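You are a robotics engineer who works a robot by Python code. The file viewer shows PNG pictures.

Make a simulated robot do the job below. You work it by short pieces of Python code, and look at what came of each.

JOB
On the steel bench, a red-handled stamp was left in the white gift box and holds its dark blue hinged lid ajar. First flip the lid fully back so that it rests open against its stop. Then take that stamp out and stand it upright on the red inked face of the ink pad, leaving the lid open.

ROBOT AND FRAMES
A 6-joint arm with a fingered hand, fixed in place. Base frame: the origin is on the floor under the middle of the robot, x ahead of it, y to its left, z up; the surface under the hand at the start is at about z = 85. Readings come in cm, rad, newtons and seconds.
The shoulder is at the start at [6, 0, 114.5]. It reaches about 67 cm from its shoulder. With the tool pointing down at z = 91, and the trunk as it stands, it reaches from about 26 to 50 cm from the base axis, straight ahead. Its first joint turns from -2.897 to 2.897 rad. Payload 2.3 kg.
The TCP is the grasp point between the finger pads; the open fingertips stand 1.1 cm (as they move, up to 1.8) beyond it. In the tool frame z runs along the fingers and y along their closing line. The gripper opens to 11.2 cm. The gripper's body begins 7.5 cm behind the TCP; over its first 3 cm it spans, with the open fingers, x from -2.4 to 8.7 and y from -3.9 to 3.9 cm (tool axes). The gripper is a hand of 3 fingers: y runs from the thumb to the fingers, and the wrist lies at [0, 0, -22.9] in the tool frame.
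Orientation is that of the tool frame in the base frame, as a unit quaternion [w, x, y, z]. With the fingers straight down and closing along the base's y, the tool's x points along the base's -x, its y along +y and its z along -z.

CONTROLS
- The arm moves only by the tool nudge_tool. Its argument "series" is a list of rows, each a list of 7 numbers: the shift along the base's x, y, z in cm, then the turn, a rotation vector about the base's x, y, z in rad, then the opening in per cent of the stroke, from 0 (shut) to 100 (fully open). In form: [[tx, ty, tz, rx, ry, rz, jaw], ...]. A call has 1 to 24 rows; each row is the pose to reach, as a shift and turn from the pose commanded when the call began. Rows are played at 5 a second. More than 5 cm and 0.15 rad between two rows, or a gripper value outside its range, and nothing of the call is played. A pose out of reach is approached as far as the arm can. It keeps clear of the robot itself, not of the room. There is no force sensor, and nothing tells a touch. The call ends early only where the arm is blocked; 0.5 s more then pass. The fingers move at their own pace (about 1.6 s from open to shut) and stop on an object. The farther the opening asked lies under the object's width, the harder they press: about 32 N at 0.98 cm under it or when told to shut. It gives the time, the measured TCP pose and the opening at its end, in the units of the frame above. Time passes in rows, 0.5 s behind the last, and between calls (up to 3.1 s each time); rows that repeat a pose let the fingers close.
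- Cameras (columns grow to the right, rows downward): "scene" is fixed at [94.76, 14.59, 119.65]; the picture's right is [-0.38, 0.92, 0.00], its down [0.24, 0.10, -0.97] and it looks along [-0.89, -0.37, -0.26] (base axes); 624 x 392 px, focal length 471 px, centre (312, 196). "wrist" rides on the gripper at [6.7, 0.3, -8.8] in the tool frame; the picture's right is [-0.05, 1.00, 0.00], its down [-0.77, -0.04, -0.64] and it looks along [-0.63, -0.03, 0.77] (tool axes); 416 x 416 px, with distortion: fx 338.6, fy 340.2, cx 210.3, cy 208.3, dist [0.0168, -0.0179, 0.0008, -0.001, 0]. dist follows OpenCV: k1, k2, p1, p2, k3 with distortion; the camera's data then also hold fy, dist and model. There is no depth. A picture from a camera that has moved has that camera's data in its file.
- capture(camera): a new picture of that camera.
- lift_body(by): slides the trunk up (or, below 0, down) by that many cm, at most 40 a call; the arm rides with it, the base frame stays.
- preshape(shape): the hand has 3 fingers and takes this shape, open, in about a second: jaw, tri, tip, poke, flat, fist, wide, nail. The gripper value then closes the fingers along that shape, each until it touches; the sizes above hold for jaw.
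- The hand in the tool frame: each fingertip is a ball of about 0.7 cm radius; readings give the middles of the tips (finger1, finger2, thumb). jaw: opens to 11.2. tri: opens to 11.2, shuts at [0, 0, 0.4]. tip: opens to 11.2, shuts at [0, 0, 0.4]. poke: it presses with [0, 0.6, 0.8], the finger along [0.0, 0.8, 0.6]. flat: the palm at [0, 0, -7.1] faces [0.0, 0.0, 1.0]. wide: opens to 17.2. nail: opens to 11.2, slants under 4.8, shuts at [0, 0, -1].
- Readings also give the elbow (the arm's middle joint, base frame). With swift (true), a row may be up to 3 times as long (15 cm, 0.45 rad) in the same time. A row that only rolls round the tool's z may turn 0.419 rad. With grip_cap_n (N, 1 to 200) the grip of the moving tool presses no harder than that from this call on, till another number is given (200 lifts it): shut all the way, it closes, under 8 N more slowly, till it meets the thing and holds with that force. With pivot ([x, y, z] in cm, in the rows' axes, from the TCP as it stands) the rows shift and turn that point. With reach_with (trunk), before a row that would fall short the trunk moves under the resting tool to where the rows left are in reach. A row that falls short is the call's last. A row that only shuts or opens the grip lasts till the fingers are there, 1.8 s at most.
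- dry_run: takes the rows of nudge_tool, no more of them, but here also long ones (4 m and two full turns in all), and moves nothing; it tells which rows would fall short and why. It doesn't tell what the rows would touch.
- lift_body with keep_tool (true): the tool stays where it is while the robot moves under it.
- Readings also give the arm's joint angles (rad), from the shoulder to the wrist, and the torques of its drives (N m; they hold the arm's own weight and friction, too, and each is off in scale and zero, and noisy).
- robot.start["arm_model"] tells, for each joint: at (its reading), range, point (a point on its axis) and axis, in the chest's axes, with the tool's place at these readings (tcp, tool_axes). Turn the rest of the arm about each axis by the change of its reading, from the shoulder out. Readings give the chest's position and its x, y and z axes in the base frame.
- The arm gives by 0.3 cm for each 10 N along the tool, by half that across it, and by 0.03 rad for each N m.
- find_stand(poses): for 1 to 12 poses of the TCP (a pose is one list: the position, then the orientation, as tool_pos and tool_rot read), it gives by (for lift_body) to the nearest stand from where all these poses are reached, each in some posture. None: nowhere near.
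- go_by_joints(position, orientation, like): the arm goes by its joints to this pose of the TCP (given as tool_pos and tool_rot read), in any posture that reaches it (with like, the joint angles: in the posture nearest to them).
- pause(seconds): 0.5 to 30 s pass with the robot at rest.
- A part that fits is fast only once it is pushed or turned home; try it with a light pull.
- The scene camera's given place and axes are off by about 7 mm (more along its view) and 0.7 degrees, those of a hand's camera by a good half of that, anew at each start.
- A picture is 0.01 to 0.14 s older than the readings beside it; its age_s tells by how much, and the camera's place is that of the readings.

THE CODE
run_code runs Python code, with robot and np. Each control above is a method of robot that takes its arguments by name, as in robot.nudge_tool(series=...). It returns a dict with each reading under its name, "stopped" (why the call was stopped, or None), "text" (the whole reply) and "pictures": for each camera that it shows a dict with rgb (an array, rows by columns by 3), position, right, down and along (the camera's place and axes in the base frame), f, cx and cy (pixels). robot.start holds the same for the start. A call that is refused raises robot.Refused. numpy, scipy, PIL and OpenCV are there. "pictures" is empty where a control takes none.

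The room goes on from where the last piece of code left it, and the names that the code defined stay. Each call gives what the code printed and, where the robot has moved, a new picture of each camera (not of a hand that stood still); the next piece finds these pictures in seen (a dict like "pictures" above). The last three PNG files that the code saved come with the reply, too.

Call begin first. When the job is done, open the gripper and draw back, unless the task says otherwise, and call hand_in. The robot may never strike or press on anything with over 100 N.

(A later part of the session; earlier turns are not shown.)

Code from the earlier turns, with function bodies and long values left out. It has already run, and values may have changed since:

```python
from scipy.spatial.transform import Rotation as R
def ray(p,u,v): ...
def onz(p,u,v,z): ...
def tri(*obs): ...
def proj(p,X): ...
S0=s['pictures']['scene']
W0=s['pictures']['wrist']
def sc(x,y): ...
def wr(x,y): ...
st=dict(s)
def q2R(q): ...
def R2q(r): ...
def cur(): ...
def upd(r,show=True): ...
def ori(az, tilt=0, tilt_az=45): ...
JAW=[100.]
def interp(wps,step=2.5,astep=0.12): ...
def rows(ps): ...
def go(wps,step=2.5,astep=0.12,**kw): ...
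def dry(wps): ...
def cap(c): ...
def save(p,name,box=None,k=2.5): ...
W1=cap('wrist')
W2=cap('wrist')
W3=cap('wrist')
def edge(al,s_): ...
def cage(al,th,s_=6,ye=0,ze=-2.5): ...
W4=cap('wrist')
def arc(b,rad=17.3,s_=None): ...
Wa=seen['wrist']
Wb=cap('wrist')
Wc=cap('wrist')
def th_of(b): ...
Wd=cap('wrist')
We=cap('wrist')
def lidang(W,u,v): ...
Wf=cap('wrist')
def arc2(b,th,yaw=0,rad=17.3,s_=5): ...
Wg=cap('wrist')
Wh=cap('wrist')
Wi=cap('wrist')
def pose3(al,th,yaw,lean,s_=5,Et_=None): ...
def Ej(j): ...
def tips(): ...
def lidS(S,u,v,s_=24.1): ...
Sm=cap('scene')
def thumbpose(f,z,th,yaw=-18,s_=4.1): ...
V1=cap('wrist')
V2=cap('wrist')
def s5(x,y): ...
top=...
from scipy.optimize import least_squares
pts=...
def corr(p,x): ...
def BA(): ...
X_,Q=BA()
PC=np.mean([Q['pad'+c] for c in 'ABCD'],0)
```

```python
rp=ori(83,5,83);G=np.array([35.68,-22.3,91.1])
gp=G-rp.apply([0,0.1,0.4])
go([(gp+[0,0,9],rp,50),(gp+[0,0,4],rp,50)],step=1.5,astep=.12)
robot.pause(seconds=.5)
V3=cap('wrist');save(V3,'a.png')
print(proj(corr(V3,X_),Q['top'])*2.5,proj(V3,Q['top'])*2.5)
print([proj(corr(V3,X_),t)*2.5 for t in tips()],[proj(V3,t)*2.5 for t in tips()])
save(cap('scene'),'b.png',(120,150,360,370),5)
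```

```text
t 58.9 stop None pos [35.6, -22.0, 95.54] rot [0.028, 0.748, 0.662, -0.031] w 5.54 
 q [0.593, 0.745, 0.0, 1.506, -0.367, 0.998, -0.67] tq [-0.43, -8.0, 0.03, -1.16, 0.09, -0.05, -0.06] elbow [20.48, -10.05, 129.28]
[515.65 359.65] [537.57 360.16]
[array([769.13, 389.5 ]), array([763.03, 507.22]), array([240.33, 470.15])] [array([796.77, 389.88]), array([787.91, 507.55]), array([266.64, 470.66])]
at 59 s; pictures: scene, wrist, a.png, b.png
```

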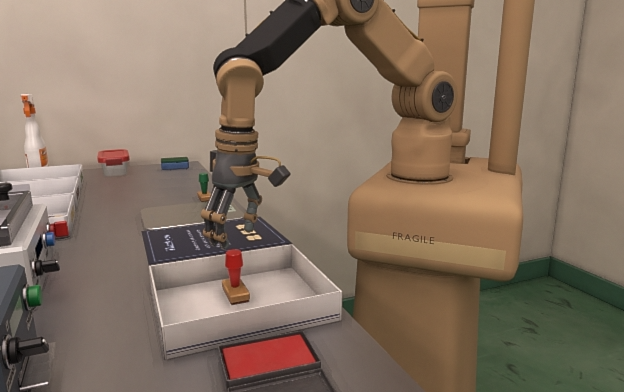

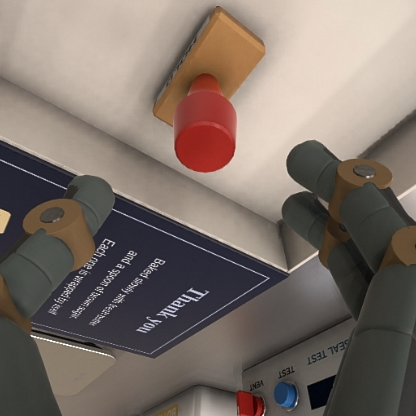

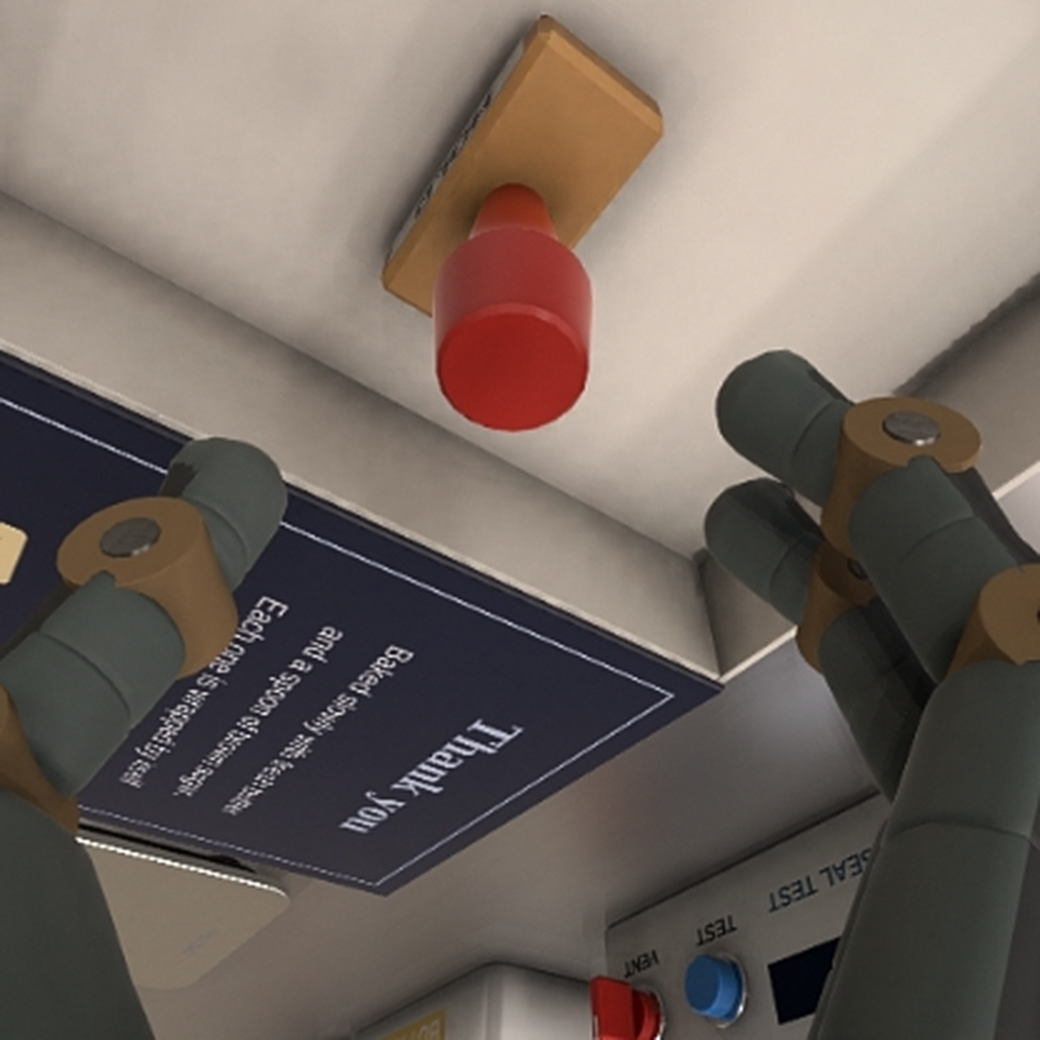

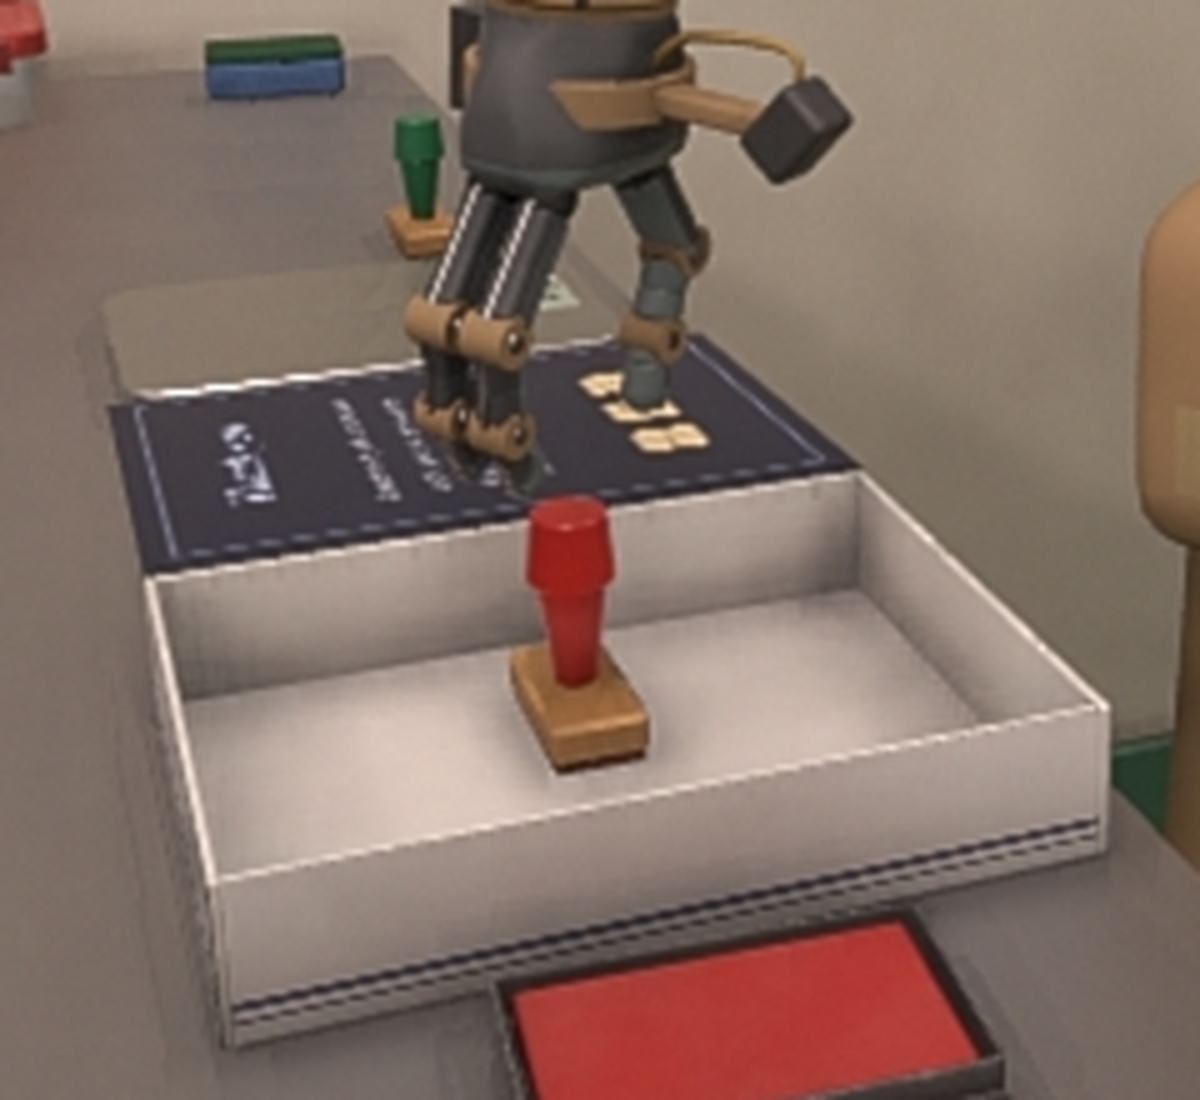

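```python
go([(gp+[0,0,2],rp,45),(gp,rp,40)],step=1)
robot.pause(seconds=.5)
print(tips())
V4=cap('wrist');save(V4,'a.png')
save(cap('scene'),'b.png',(180,200,300,320),8)
```

```text
t 60.9 stop None pos [35.54, -22.3, 91.51] rot [0.032, 0.749, 0.661, -0.034] w 4.42 
 q [0.599, 0.845, 0.0, 1.529, -0.342, 0.845, -0.606] tq [-0.52, -8.05, -0.01, -1.26, 0.13, -0.02, -0.06] elbow [21.78, -10.9, 127.23]
[[ 38.53 -21.71  90.91]
 [ 38.24 -23.67  91.09]
 [ 32.53 -21.91  91.23]]
at 61 s; pictures: scene, wrist, a.png, b.png
```

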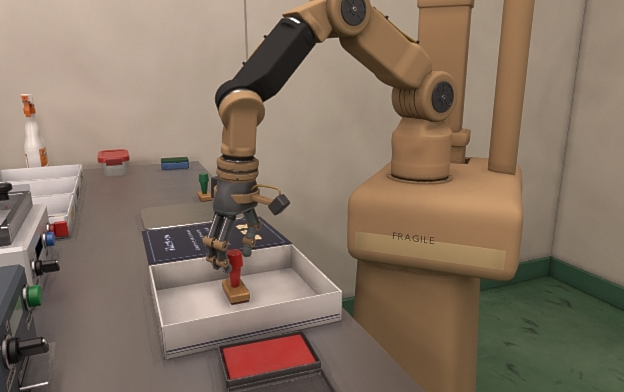

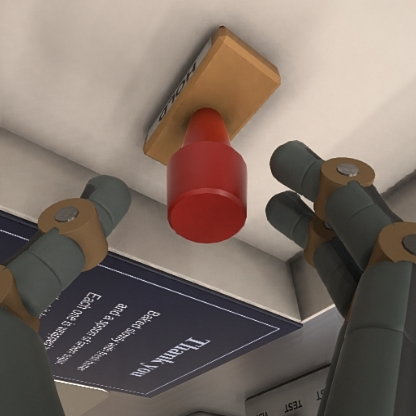

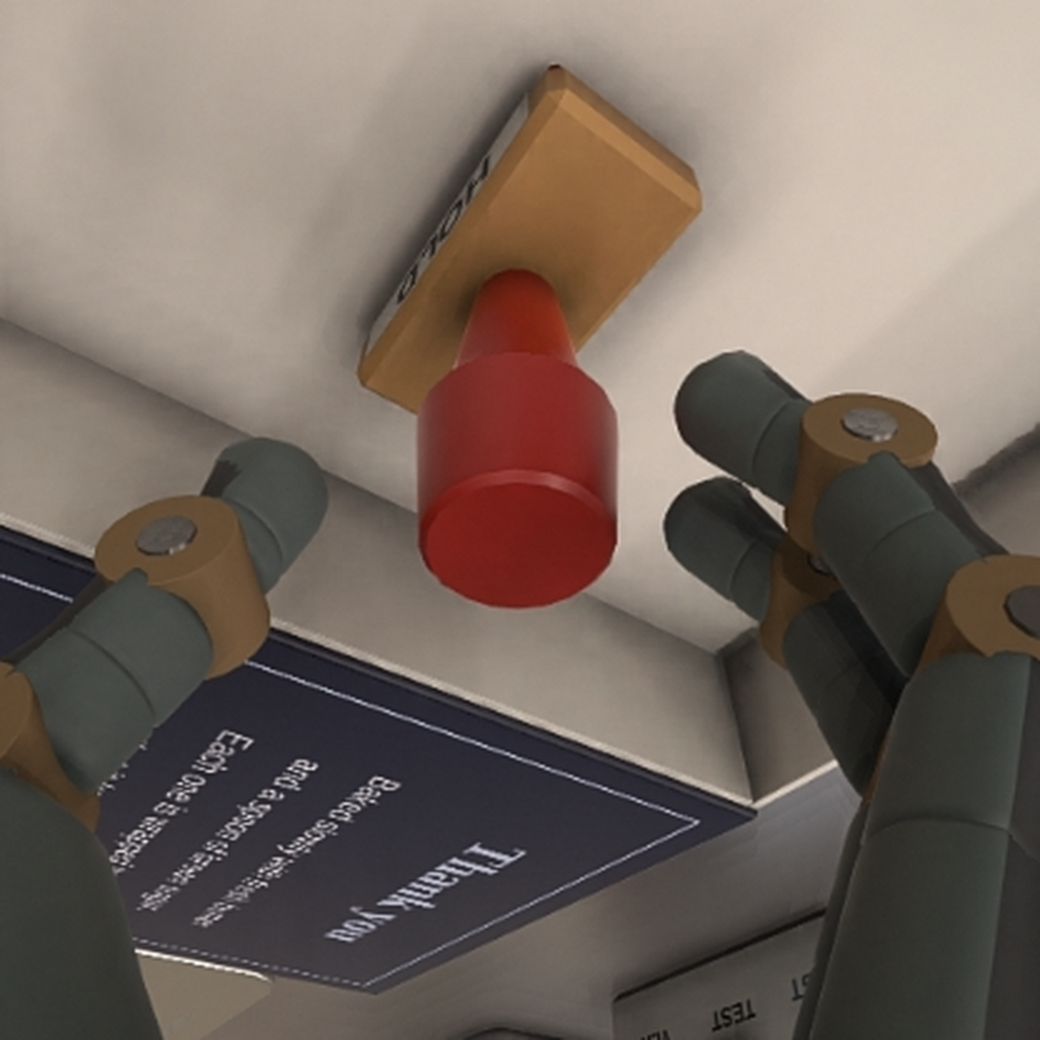

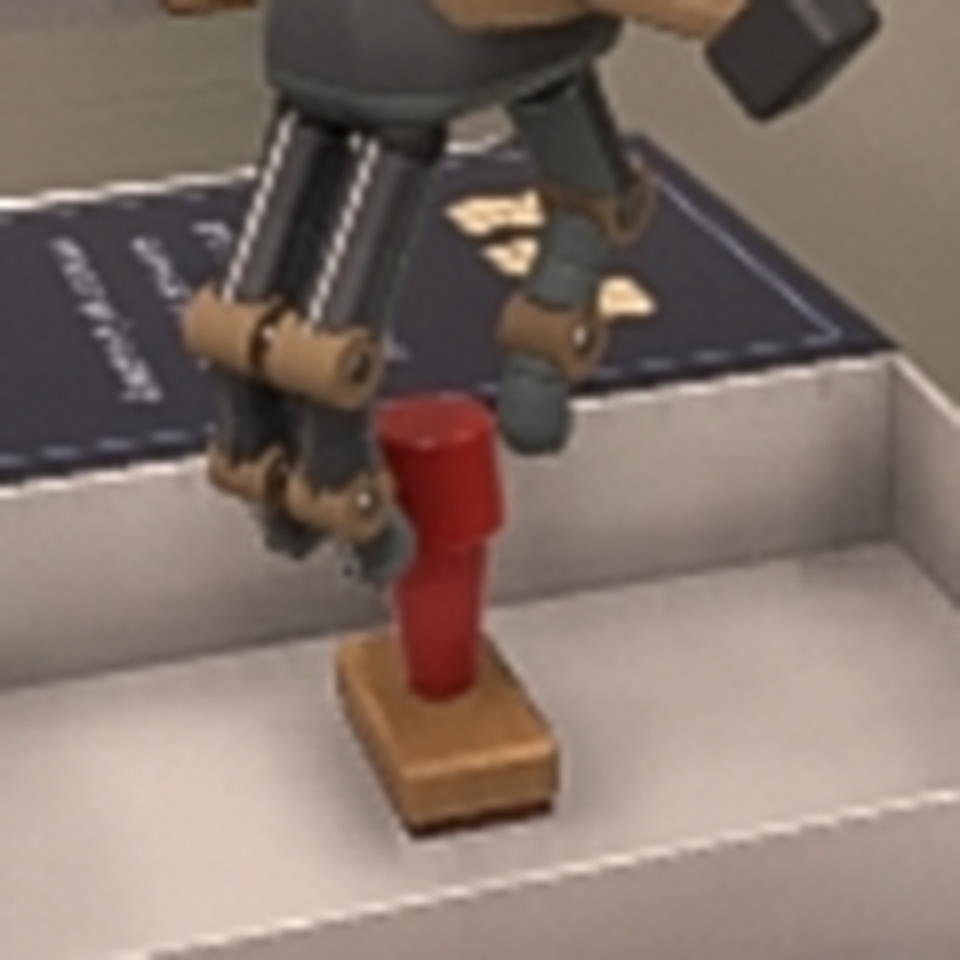

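```python
d=rp.apply([0,0.1,0])
r=upd(robot.nudge_tool(series=[[*map(float,d),0,0,0,32],[*map(float,d),0,0,0,0],[*map(float,d),0,0,0,0]],grip_cap_n=7));JAW[0]=0
upd(robot.pause(seconds=1));print(st['fingertips'])
Gp,Gr=cur()
V5=cap('wrist');save(V5,'a.png')
save(cap('scene'),'b.png',(180,200,300,320),8)
```

```text
t 63.0 stop None pos [35.59, -22.38, 91.47] rot [0.033, 0.749, 0.661, -0.033] w 1.83 
 q [0.597, 0.846, 0.0, 1.525, -0.342, 0.846, -0.606] tq [-0.37, -7.92, 0.12, -1.34, 0.04, 0.03, -0.08] elbow [21.67, -10.88, 127.57]
t 64.0 stop None pos [35.6, -22.38, 91.47] rot [0.033, 0.749, 0.661, -0.033] w 1.85 
 q [0.597, 0.846, 0.0, 1.525, -0.342, 0.846, -0.606] tq [-0.27, -7.92, 0.03, -1.38, 0.04, -0.01, -0.1] elbow [21.67, -10.88, 127.57]
[[1.05, 1.67, 0.5], [-0.98, 1.65, 0.48], [0.05, -1.69, 0.35]]
at 64 s; pictures: scene, wrist, a.png, b.png
```

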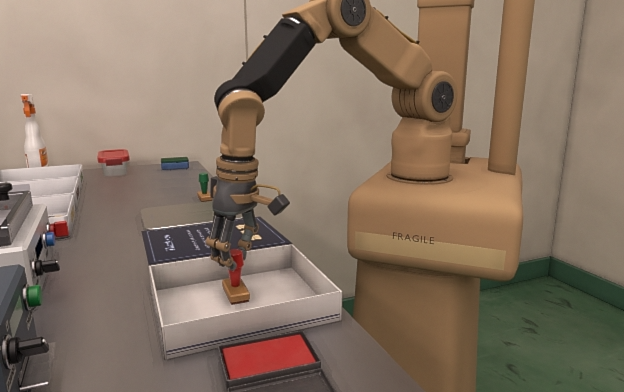

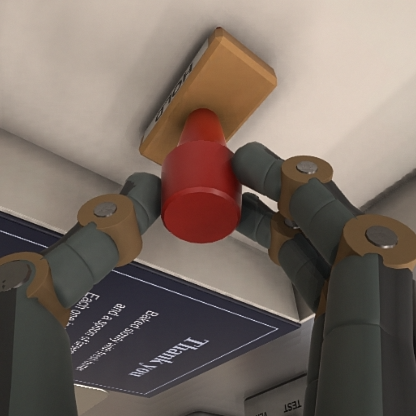

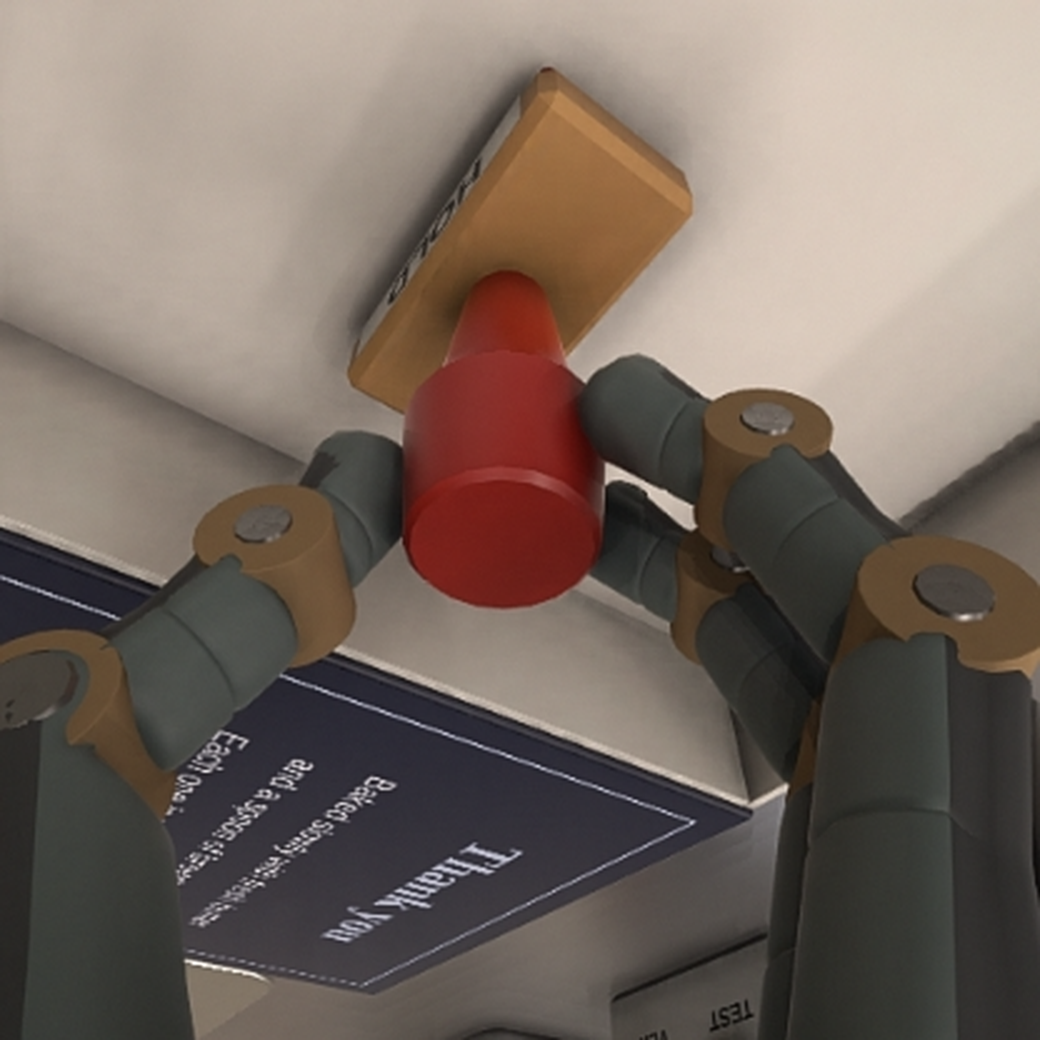

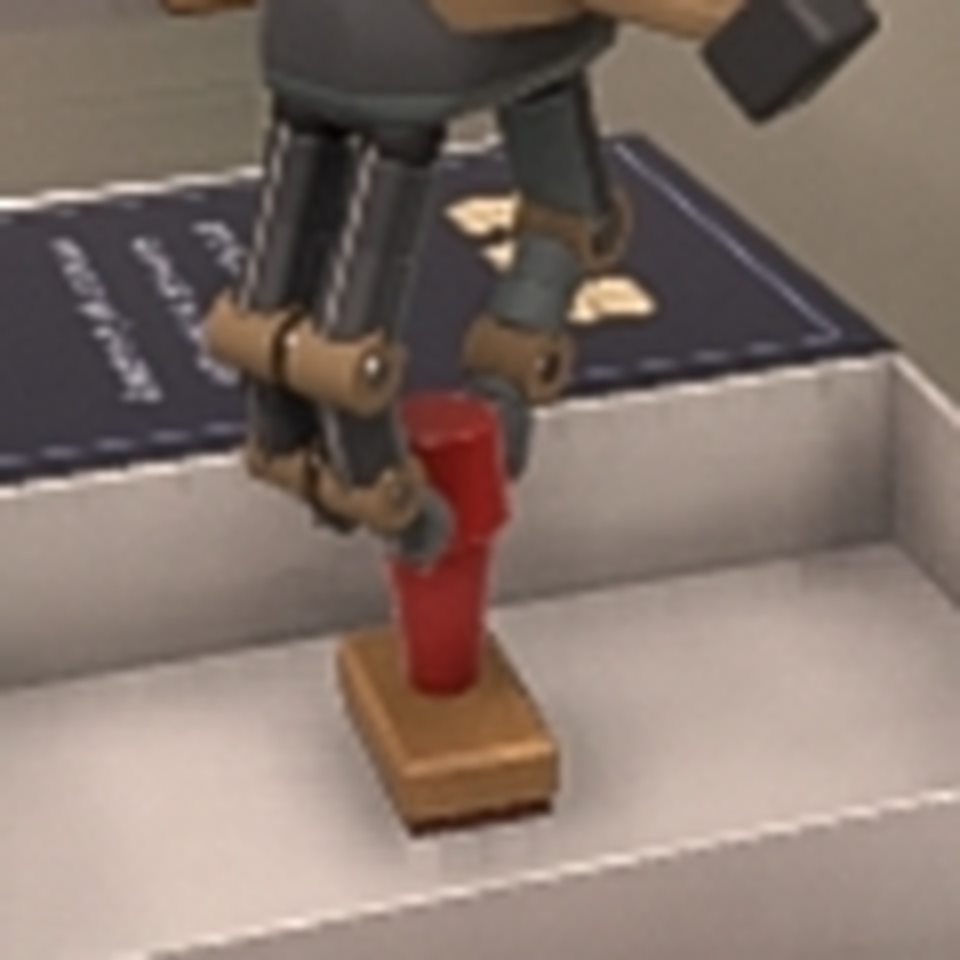

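```python
go([(Gp+[0,0,2],Gr,0)],step=.7)
V6=cap('wrist')
go([(Gp+[0,0,8],Gr,0)],step=1.2)
robot.pause(seconds=.5)
V7=cap('wrist');save(V7,'a.png')
save(cap('scene'),'b.png',(180,170,300,290),8)
```

```text
t 65.1 stop None pos [35.64, -22.29, 93.54] rot [0.033, 0.749, 0.661, -0.033] w 1.85 
 q [0.597, 0.794, 0.0, 1.52, -0.354, 0.915, -0.634] tq [-0.64, -8.09, 0.14, -1.24, -0.01, 0.06, -0.05] elbow [21.29, -10.18, 128.42]
t 66.4 stop None pos [35.72, -22.66, 99.42] rot [0.033, 0.749, 0.661, -0.033] w 1.85 
 q [0.604, 0.675, 0.0, 1.433, -0.412, 1.159, -0.745] tq [-0.33, -7.05, 0.02, -1.79, 0.02, 0.01, -0.1] elbow [19.65, -9.62, 130.63]
at 67 s; pictures: scene, wrist, a.png, b.png
```

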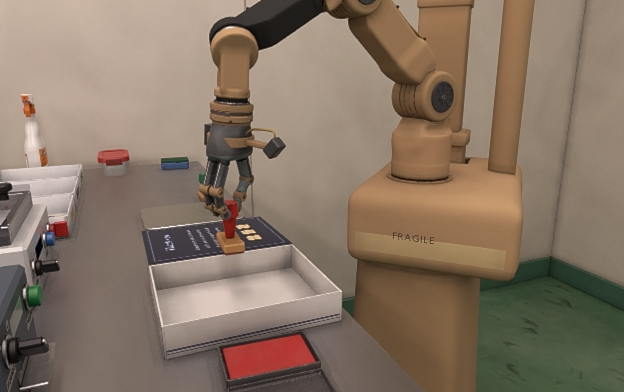

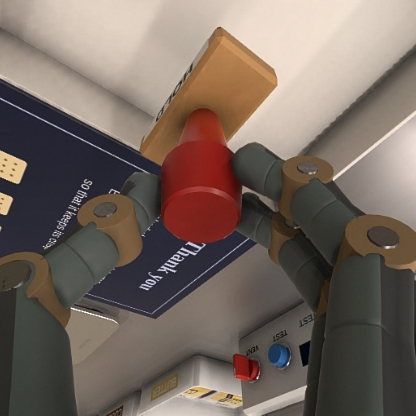

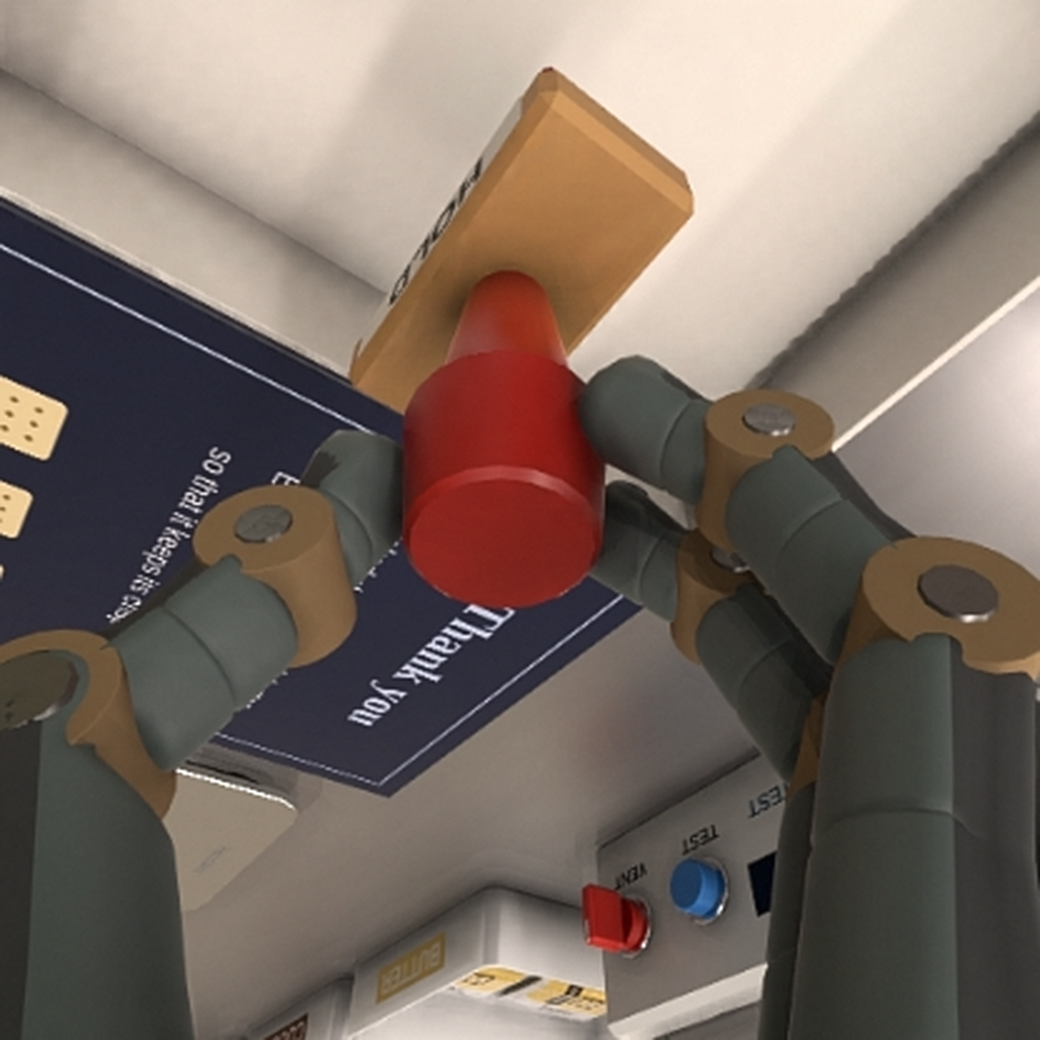

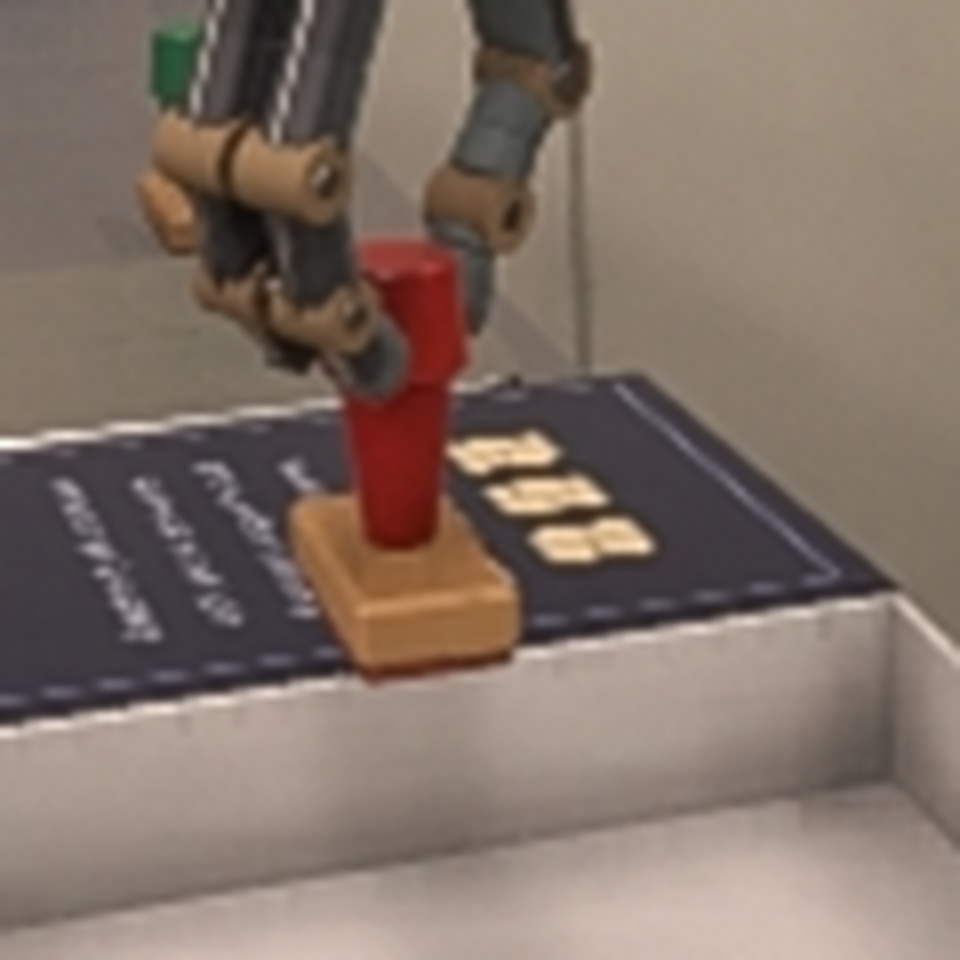

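```python
def Rz(a): return R.from_rotvec([0,0,np.radians(a)])
rq=Rz(86.3)*Gr
w=[((40,-18,99),Rz(45)*Gr,0),((45,-13,98.5),rq,0),((49.0,-9.9,97.3),rq,0),((49.45,-9.5,95),rq,0)]
t=robot.dry_run(series=rows([(np.array(a,float),b,c) for a,b,c in w]))['text'];print(t)
if 'every row' in t:
    go(w[:3],step=1.2,astep=.09);robot.pause(seconds=.5)
    V8=cap('wrist');save(V8,'a.png')
    S8=cap('scene');save(S8,'b.png',(200,240,352,392),7)
```

```text
every row is in reach
fingertips at the last pose, as now bent (base frame): [[48.7, -7.4, 94.5], [50.7, -7.8, 94.6], [49.1, -10.9, 94.6]]
t 71.9 stop None pos [48.76, -9.52, 97.22] rot [0.045, 0.094, 0.995, -0.002] w 1.88 
 q [0.227, 1.007, 0.0, 0.904, -0.372, 1.349, -1.991] tq [-0.12, -9.33, 0.07, -1.69, 0.13, -0.06, -0.08] elbow [26.43, -4.75, 124.35]
at 72 s; pictures: scene, wrist, a.png, b.png
```

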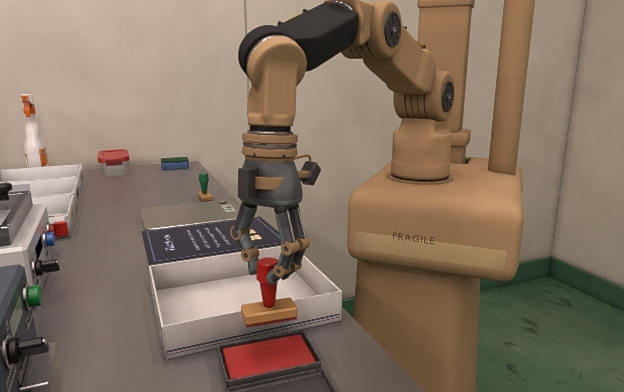

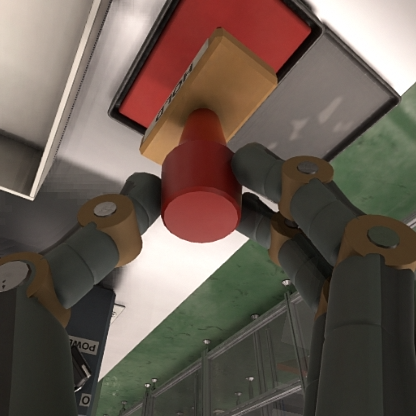

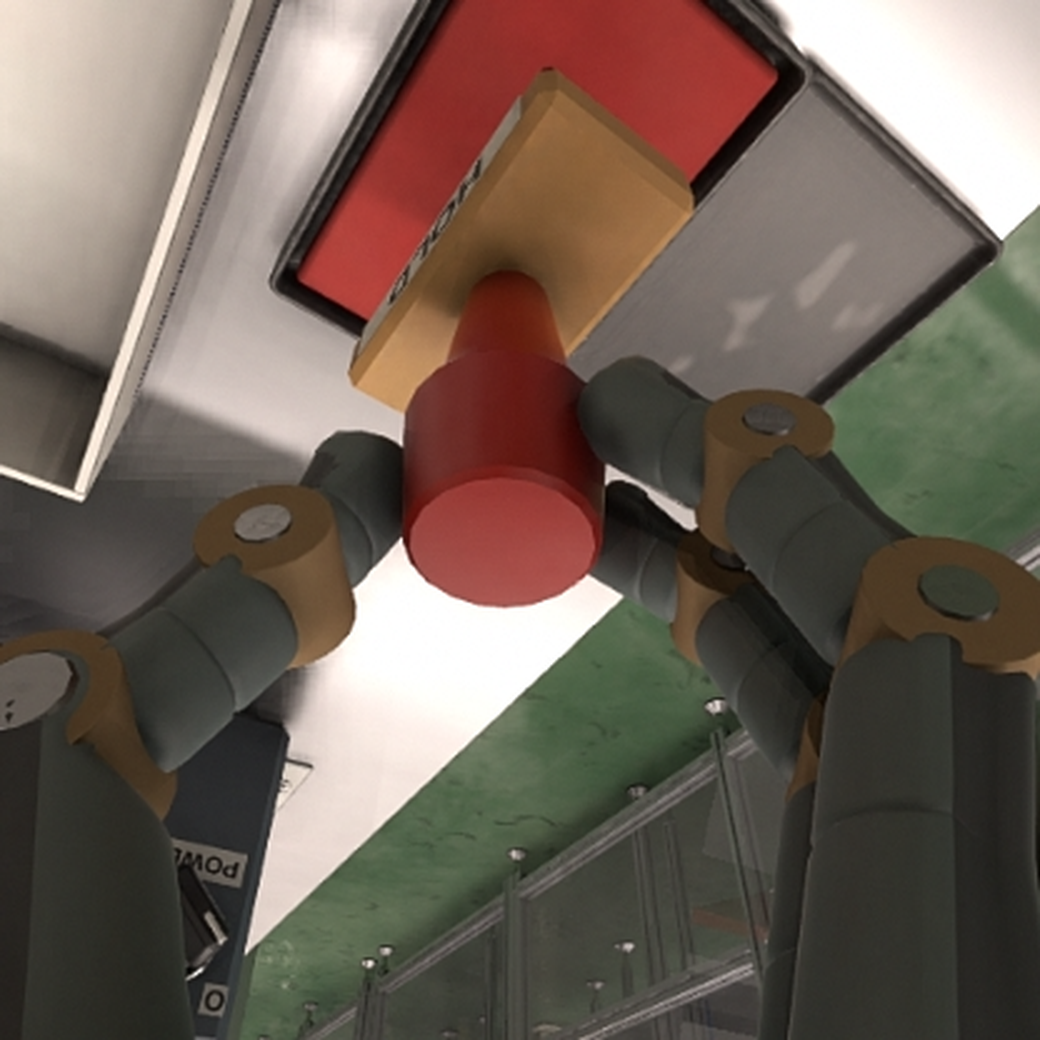

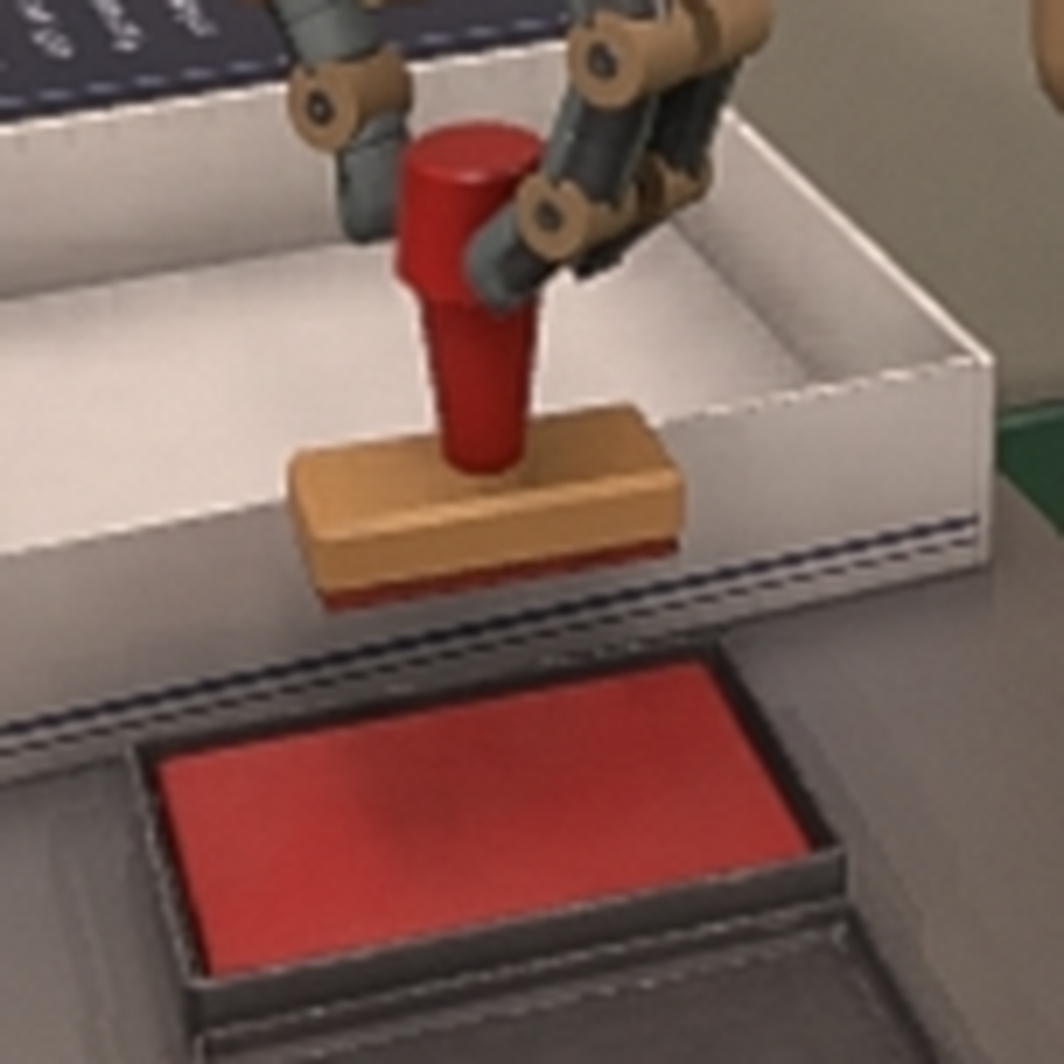

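```python
pts['padA'].append((V8,*wr(297,275)));pts['padC'].append((V8,*wr(778,76)))
pts['nL'].append((V8,*wr(82,501)))
pts['top']+= [(V3,*wr(512,372)),(V4,*wr(517,545))]
X_,Q=BA()
PC=np.mean([Q['pad'+c] for c in 'ABCD'],0);print(PC)
go([((PC[0],PC[1],95.5),rq,0),((PC[0],PC[1],93.6),rq,0)],step=.7);robot.pause(seconds=.5)
V9=cap('wrist');save(V9,'a.png')
S9=cap('scene');save(S9,'b.png',(200,240,352,392),7)
```

```text
cam [ 0.31 -0.03  0.05] [-0.1   0.07  0.08] [-0.1  -0.19  1.01] [-0.06  0.4   0.1 ] rms 0.4249128278923468
top [ 35.64 -22.35  92.48]
hR [ 22.27 -18.7   89.87]
hL [ 39.17 -35.72  89.86]
eR [34.9  -6.09 98.79]
eL [ 51.74 -23.06  98.85]
nR [36.32 -4.69 89.65]
nL [ 53.29 -21.77  89.56]
padA [ 50.43 -15.39  86.25]
padB [43.82 -7.74 86.35]
padD [ 55.29 -11.32  86.37]
padC [48.61 -3.71 86.31]
oL [ 24.97 -49.92  88.86]
oR [  8.63 -32.2   89.21]
[49.54 -9.54 86.32]
t 74.0 stop None pos [49.64, -9.56, 93.7] rot [0.045, 0.095, 0.994, -0.002] w 1.88 
 q [0.223, 1.133, 0.0, 0.817, -0.353, 1.3, -1.972] tq [-0.16, -8.89, 0.15, -1.9, 0.07, -0.05, -0.12] elbow [27.37, -4.75, 121.53]
at 74 s; pictures: scene, wrist, a.png, b.png
```

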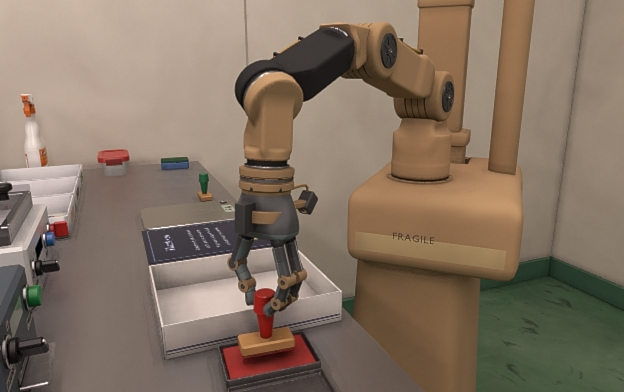

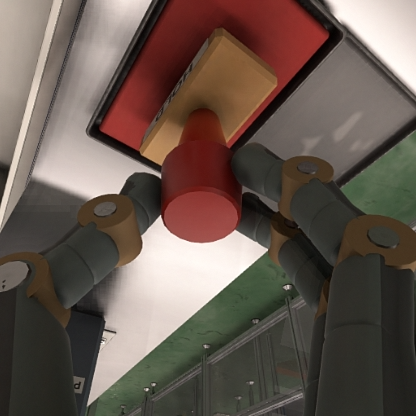

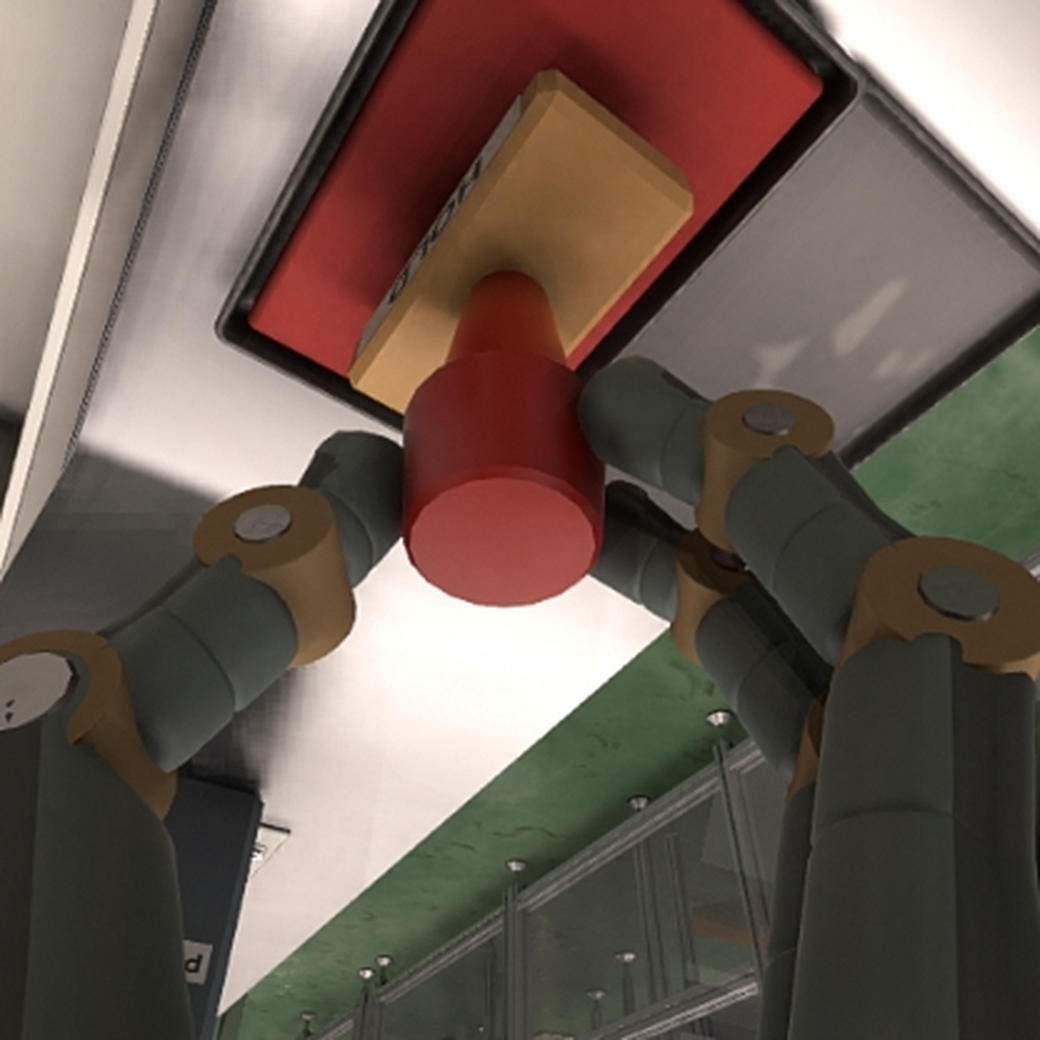

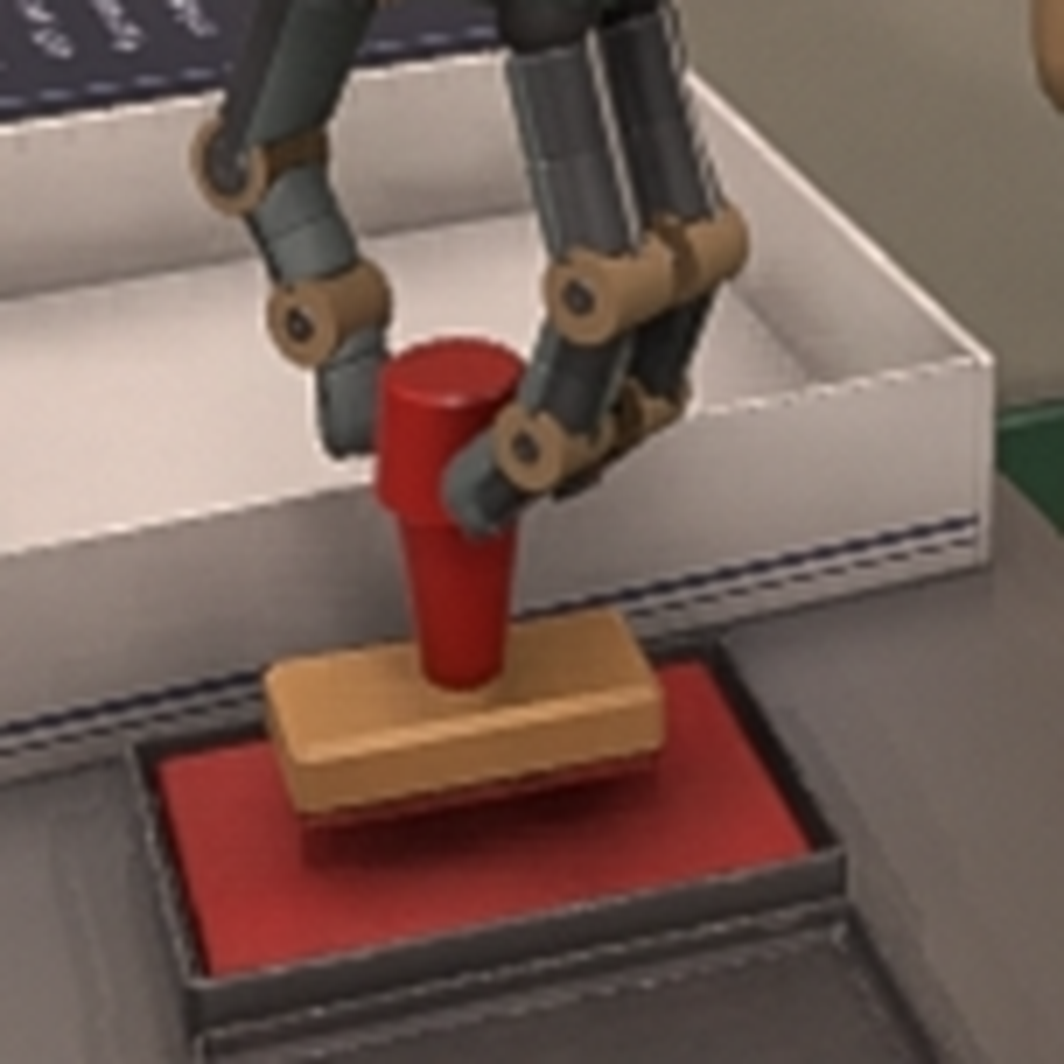

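```python
def woodY(S):
    im=S['rgb'][315:375,232:302].astype(float)
    wgt=np.clip((im[...,1]-im[...,2]-12)/20,0,1)*(im[...,0]>90)
    ys,xs=np.mgrid[:60,:70];wgt[:11]=0
    return round(float((wgt*ys).sum()/wgt.sum()),2),round(float((wgt*xs).sum()/wgt.sum()),2)
def dz(v,dx=0,dy=0):
    upd(robot.nudge_tool(series=[[dx/2,dy/2,v/2,0,0,0,JAW[0]],[dx,dy,v,0,0,0,JAW[0]],[dx,dy,v,0,0,0,JAW[0]]]),False)
    r=upd(robot.pause(seconds=.5),False);S=cap('scene')
    print(v,r['tool_pos'],r['joint torques'],woodY(S));return S
print(woodY(S9))
S=dz(-.5,-.1);S=dz(-.3);S=dz(-.25)
save(S,'b.png',(200,240,352,392),7);save(cap('wrist'),'a.png')
```

```text
(26.53, 33.14)
-0.5 [49.71, -9.64, 93.21] [-0.29, -9.08, 0.14, -1.98, 0.07, -0.01, -0.08] (30.51, 33.39)
-0.3 [49.63, -9.69, 92.86] [-0.27, -9.39, 0.1, -1.75, 0.07, -0.02, -0.09] (32.56, 32.73)
-0.25 [49.57, -9.65, 92.67] [-0.34, -7.84, 0.12, -1.12, 0.09, 0.12, -0.08] (33.49, 33.83)
at 78 s; pictures: scene, wrist, b.png, a.png
```

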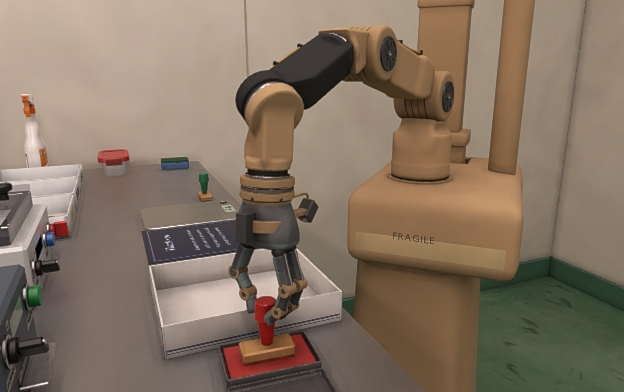

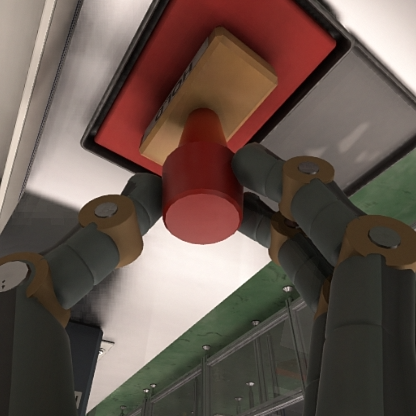

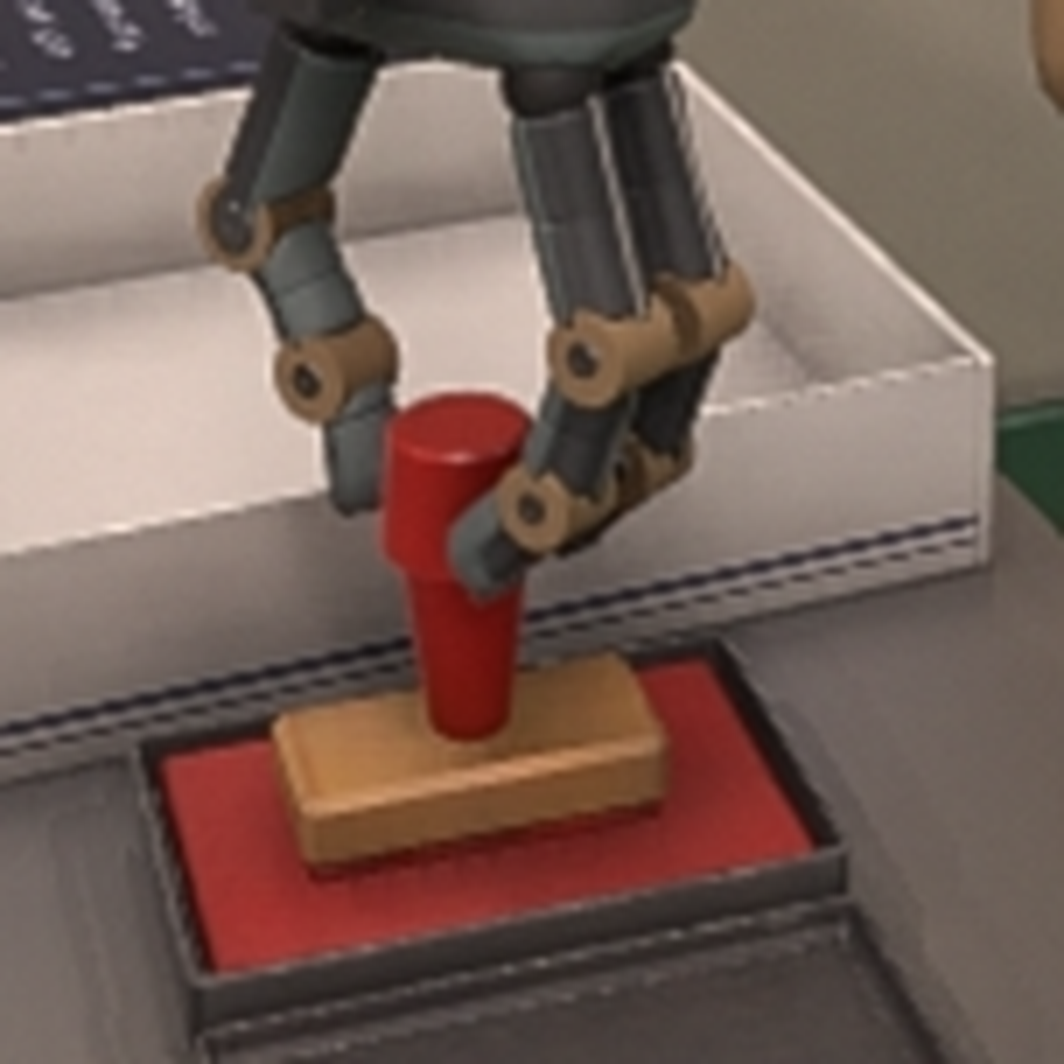

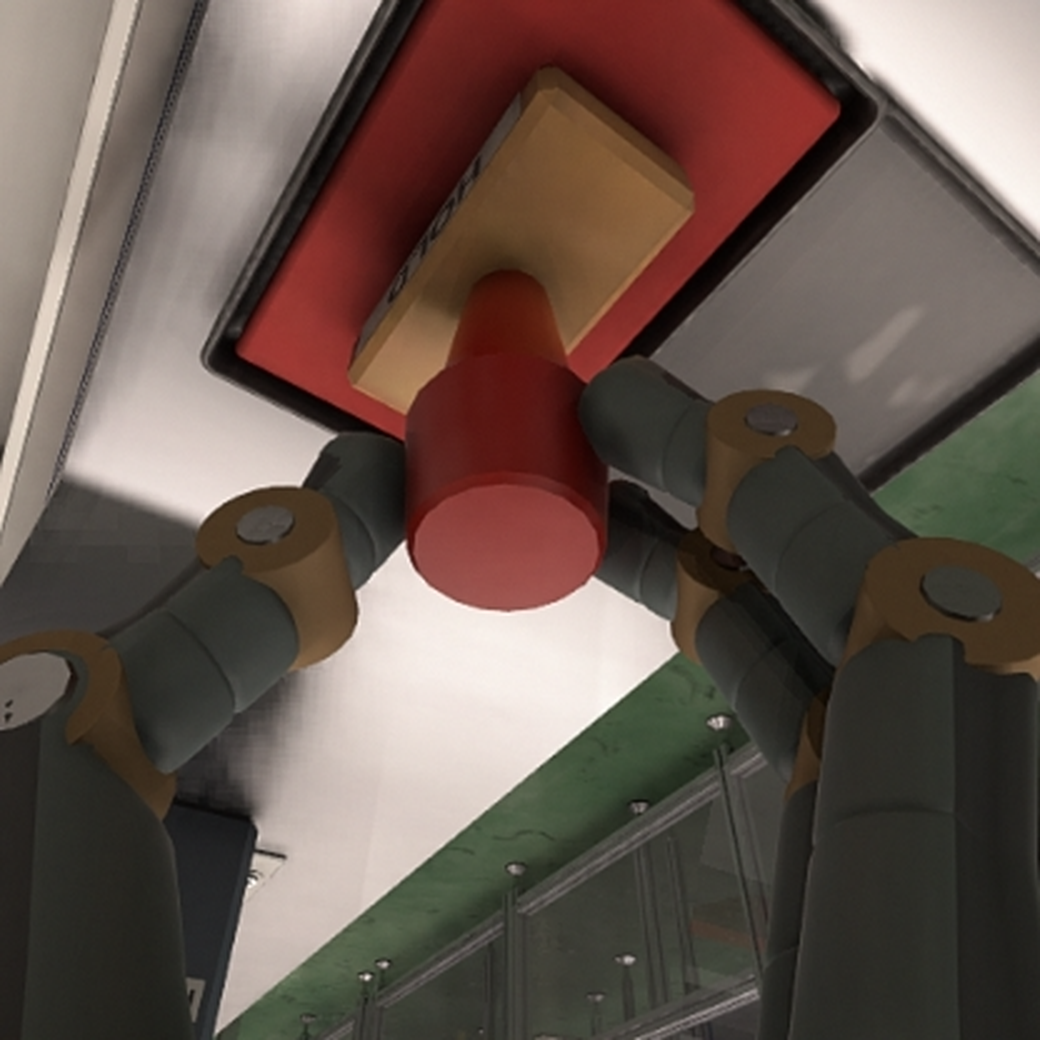

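```python
upd(robot.nudge_tool(series=[[0,0,0,0,0,0,j] for j in (18,21,25,30,38,48,55)]));JAW[0]=55
robot.pause(seconds=1)
save(cap('scene'),'b.png',(200,240,352,392),7)
```

```text
t 81.6 stop None pos [49.55, -9.56, 92.44] rot [0.045, 0.095, 0.994, -0.002] w 6.0 
 q [0.223, 1.15, 0.0, 0.833, -0.339, 1.257, -1.958] tq [-0.31, -9.03, 0.13, -1.73, 0.06, -0.01, -0.09] elbow [27.43, -4.84, 120.86]
at 83 s; pictures: scene, wrist, b.png
```

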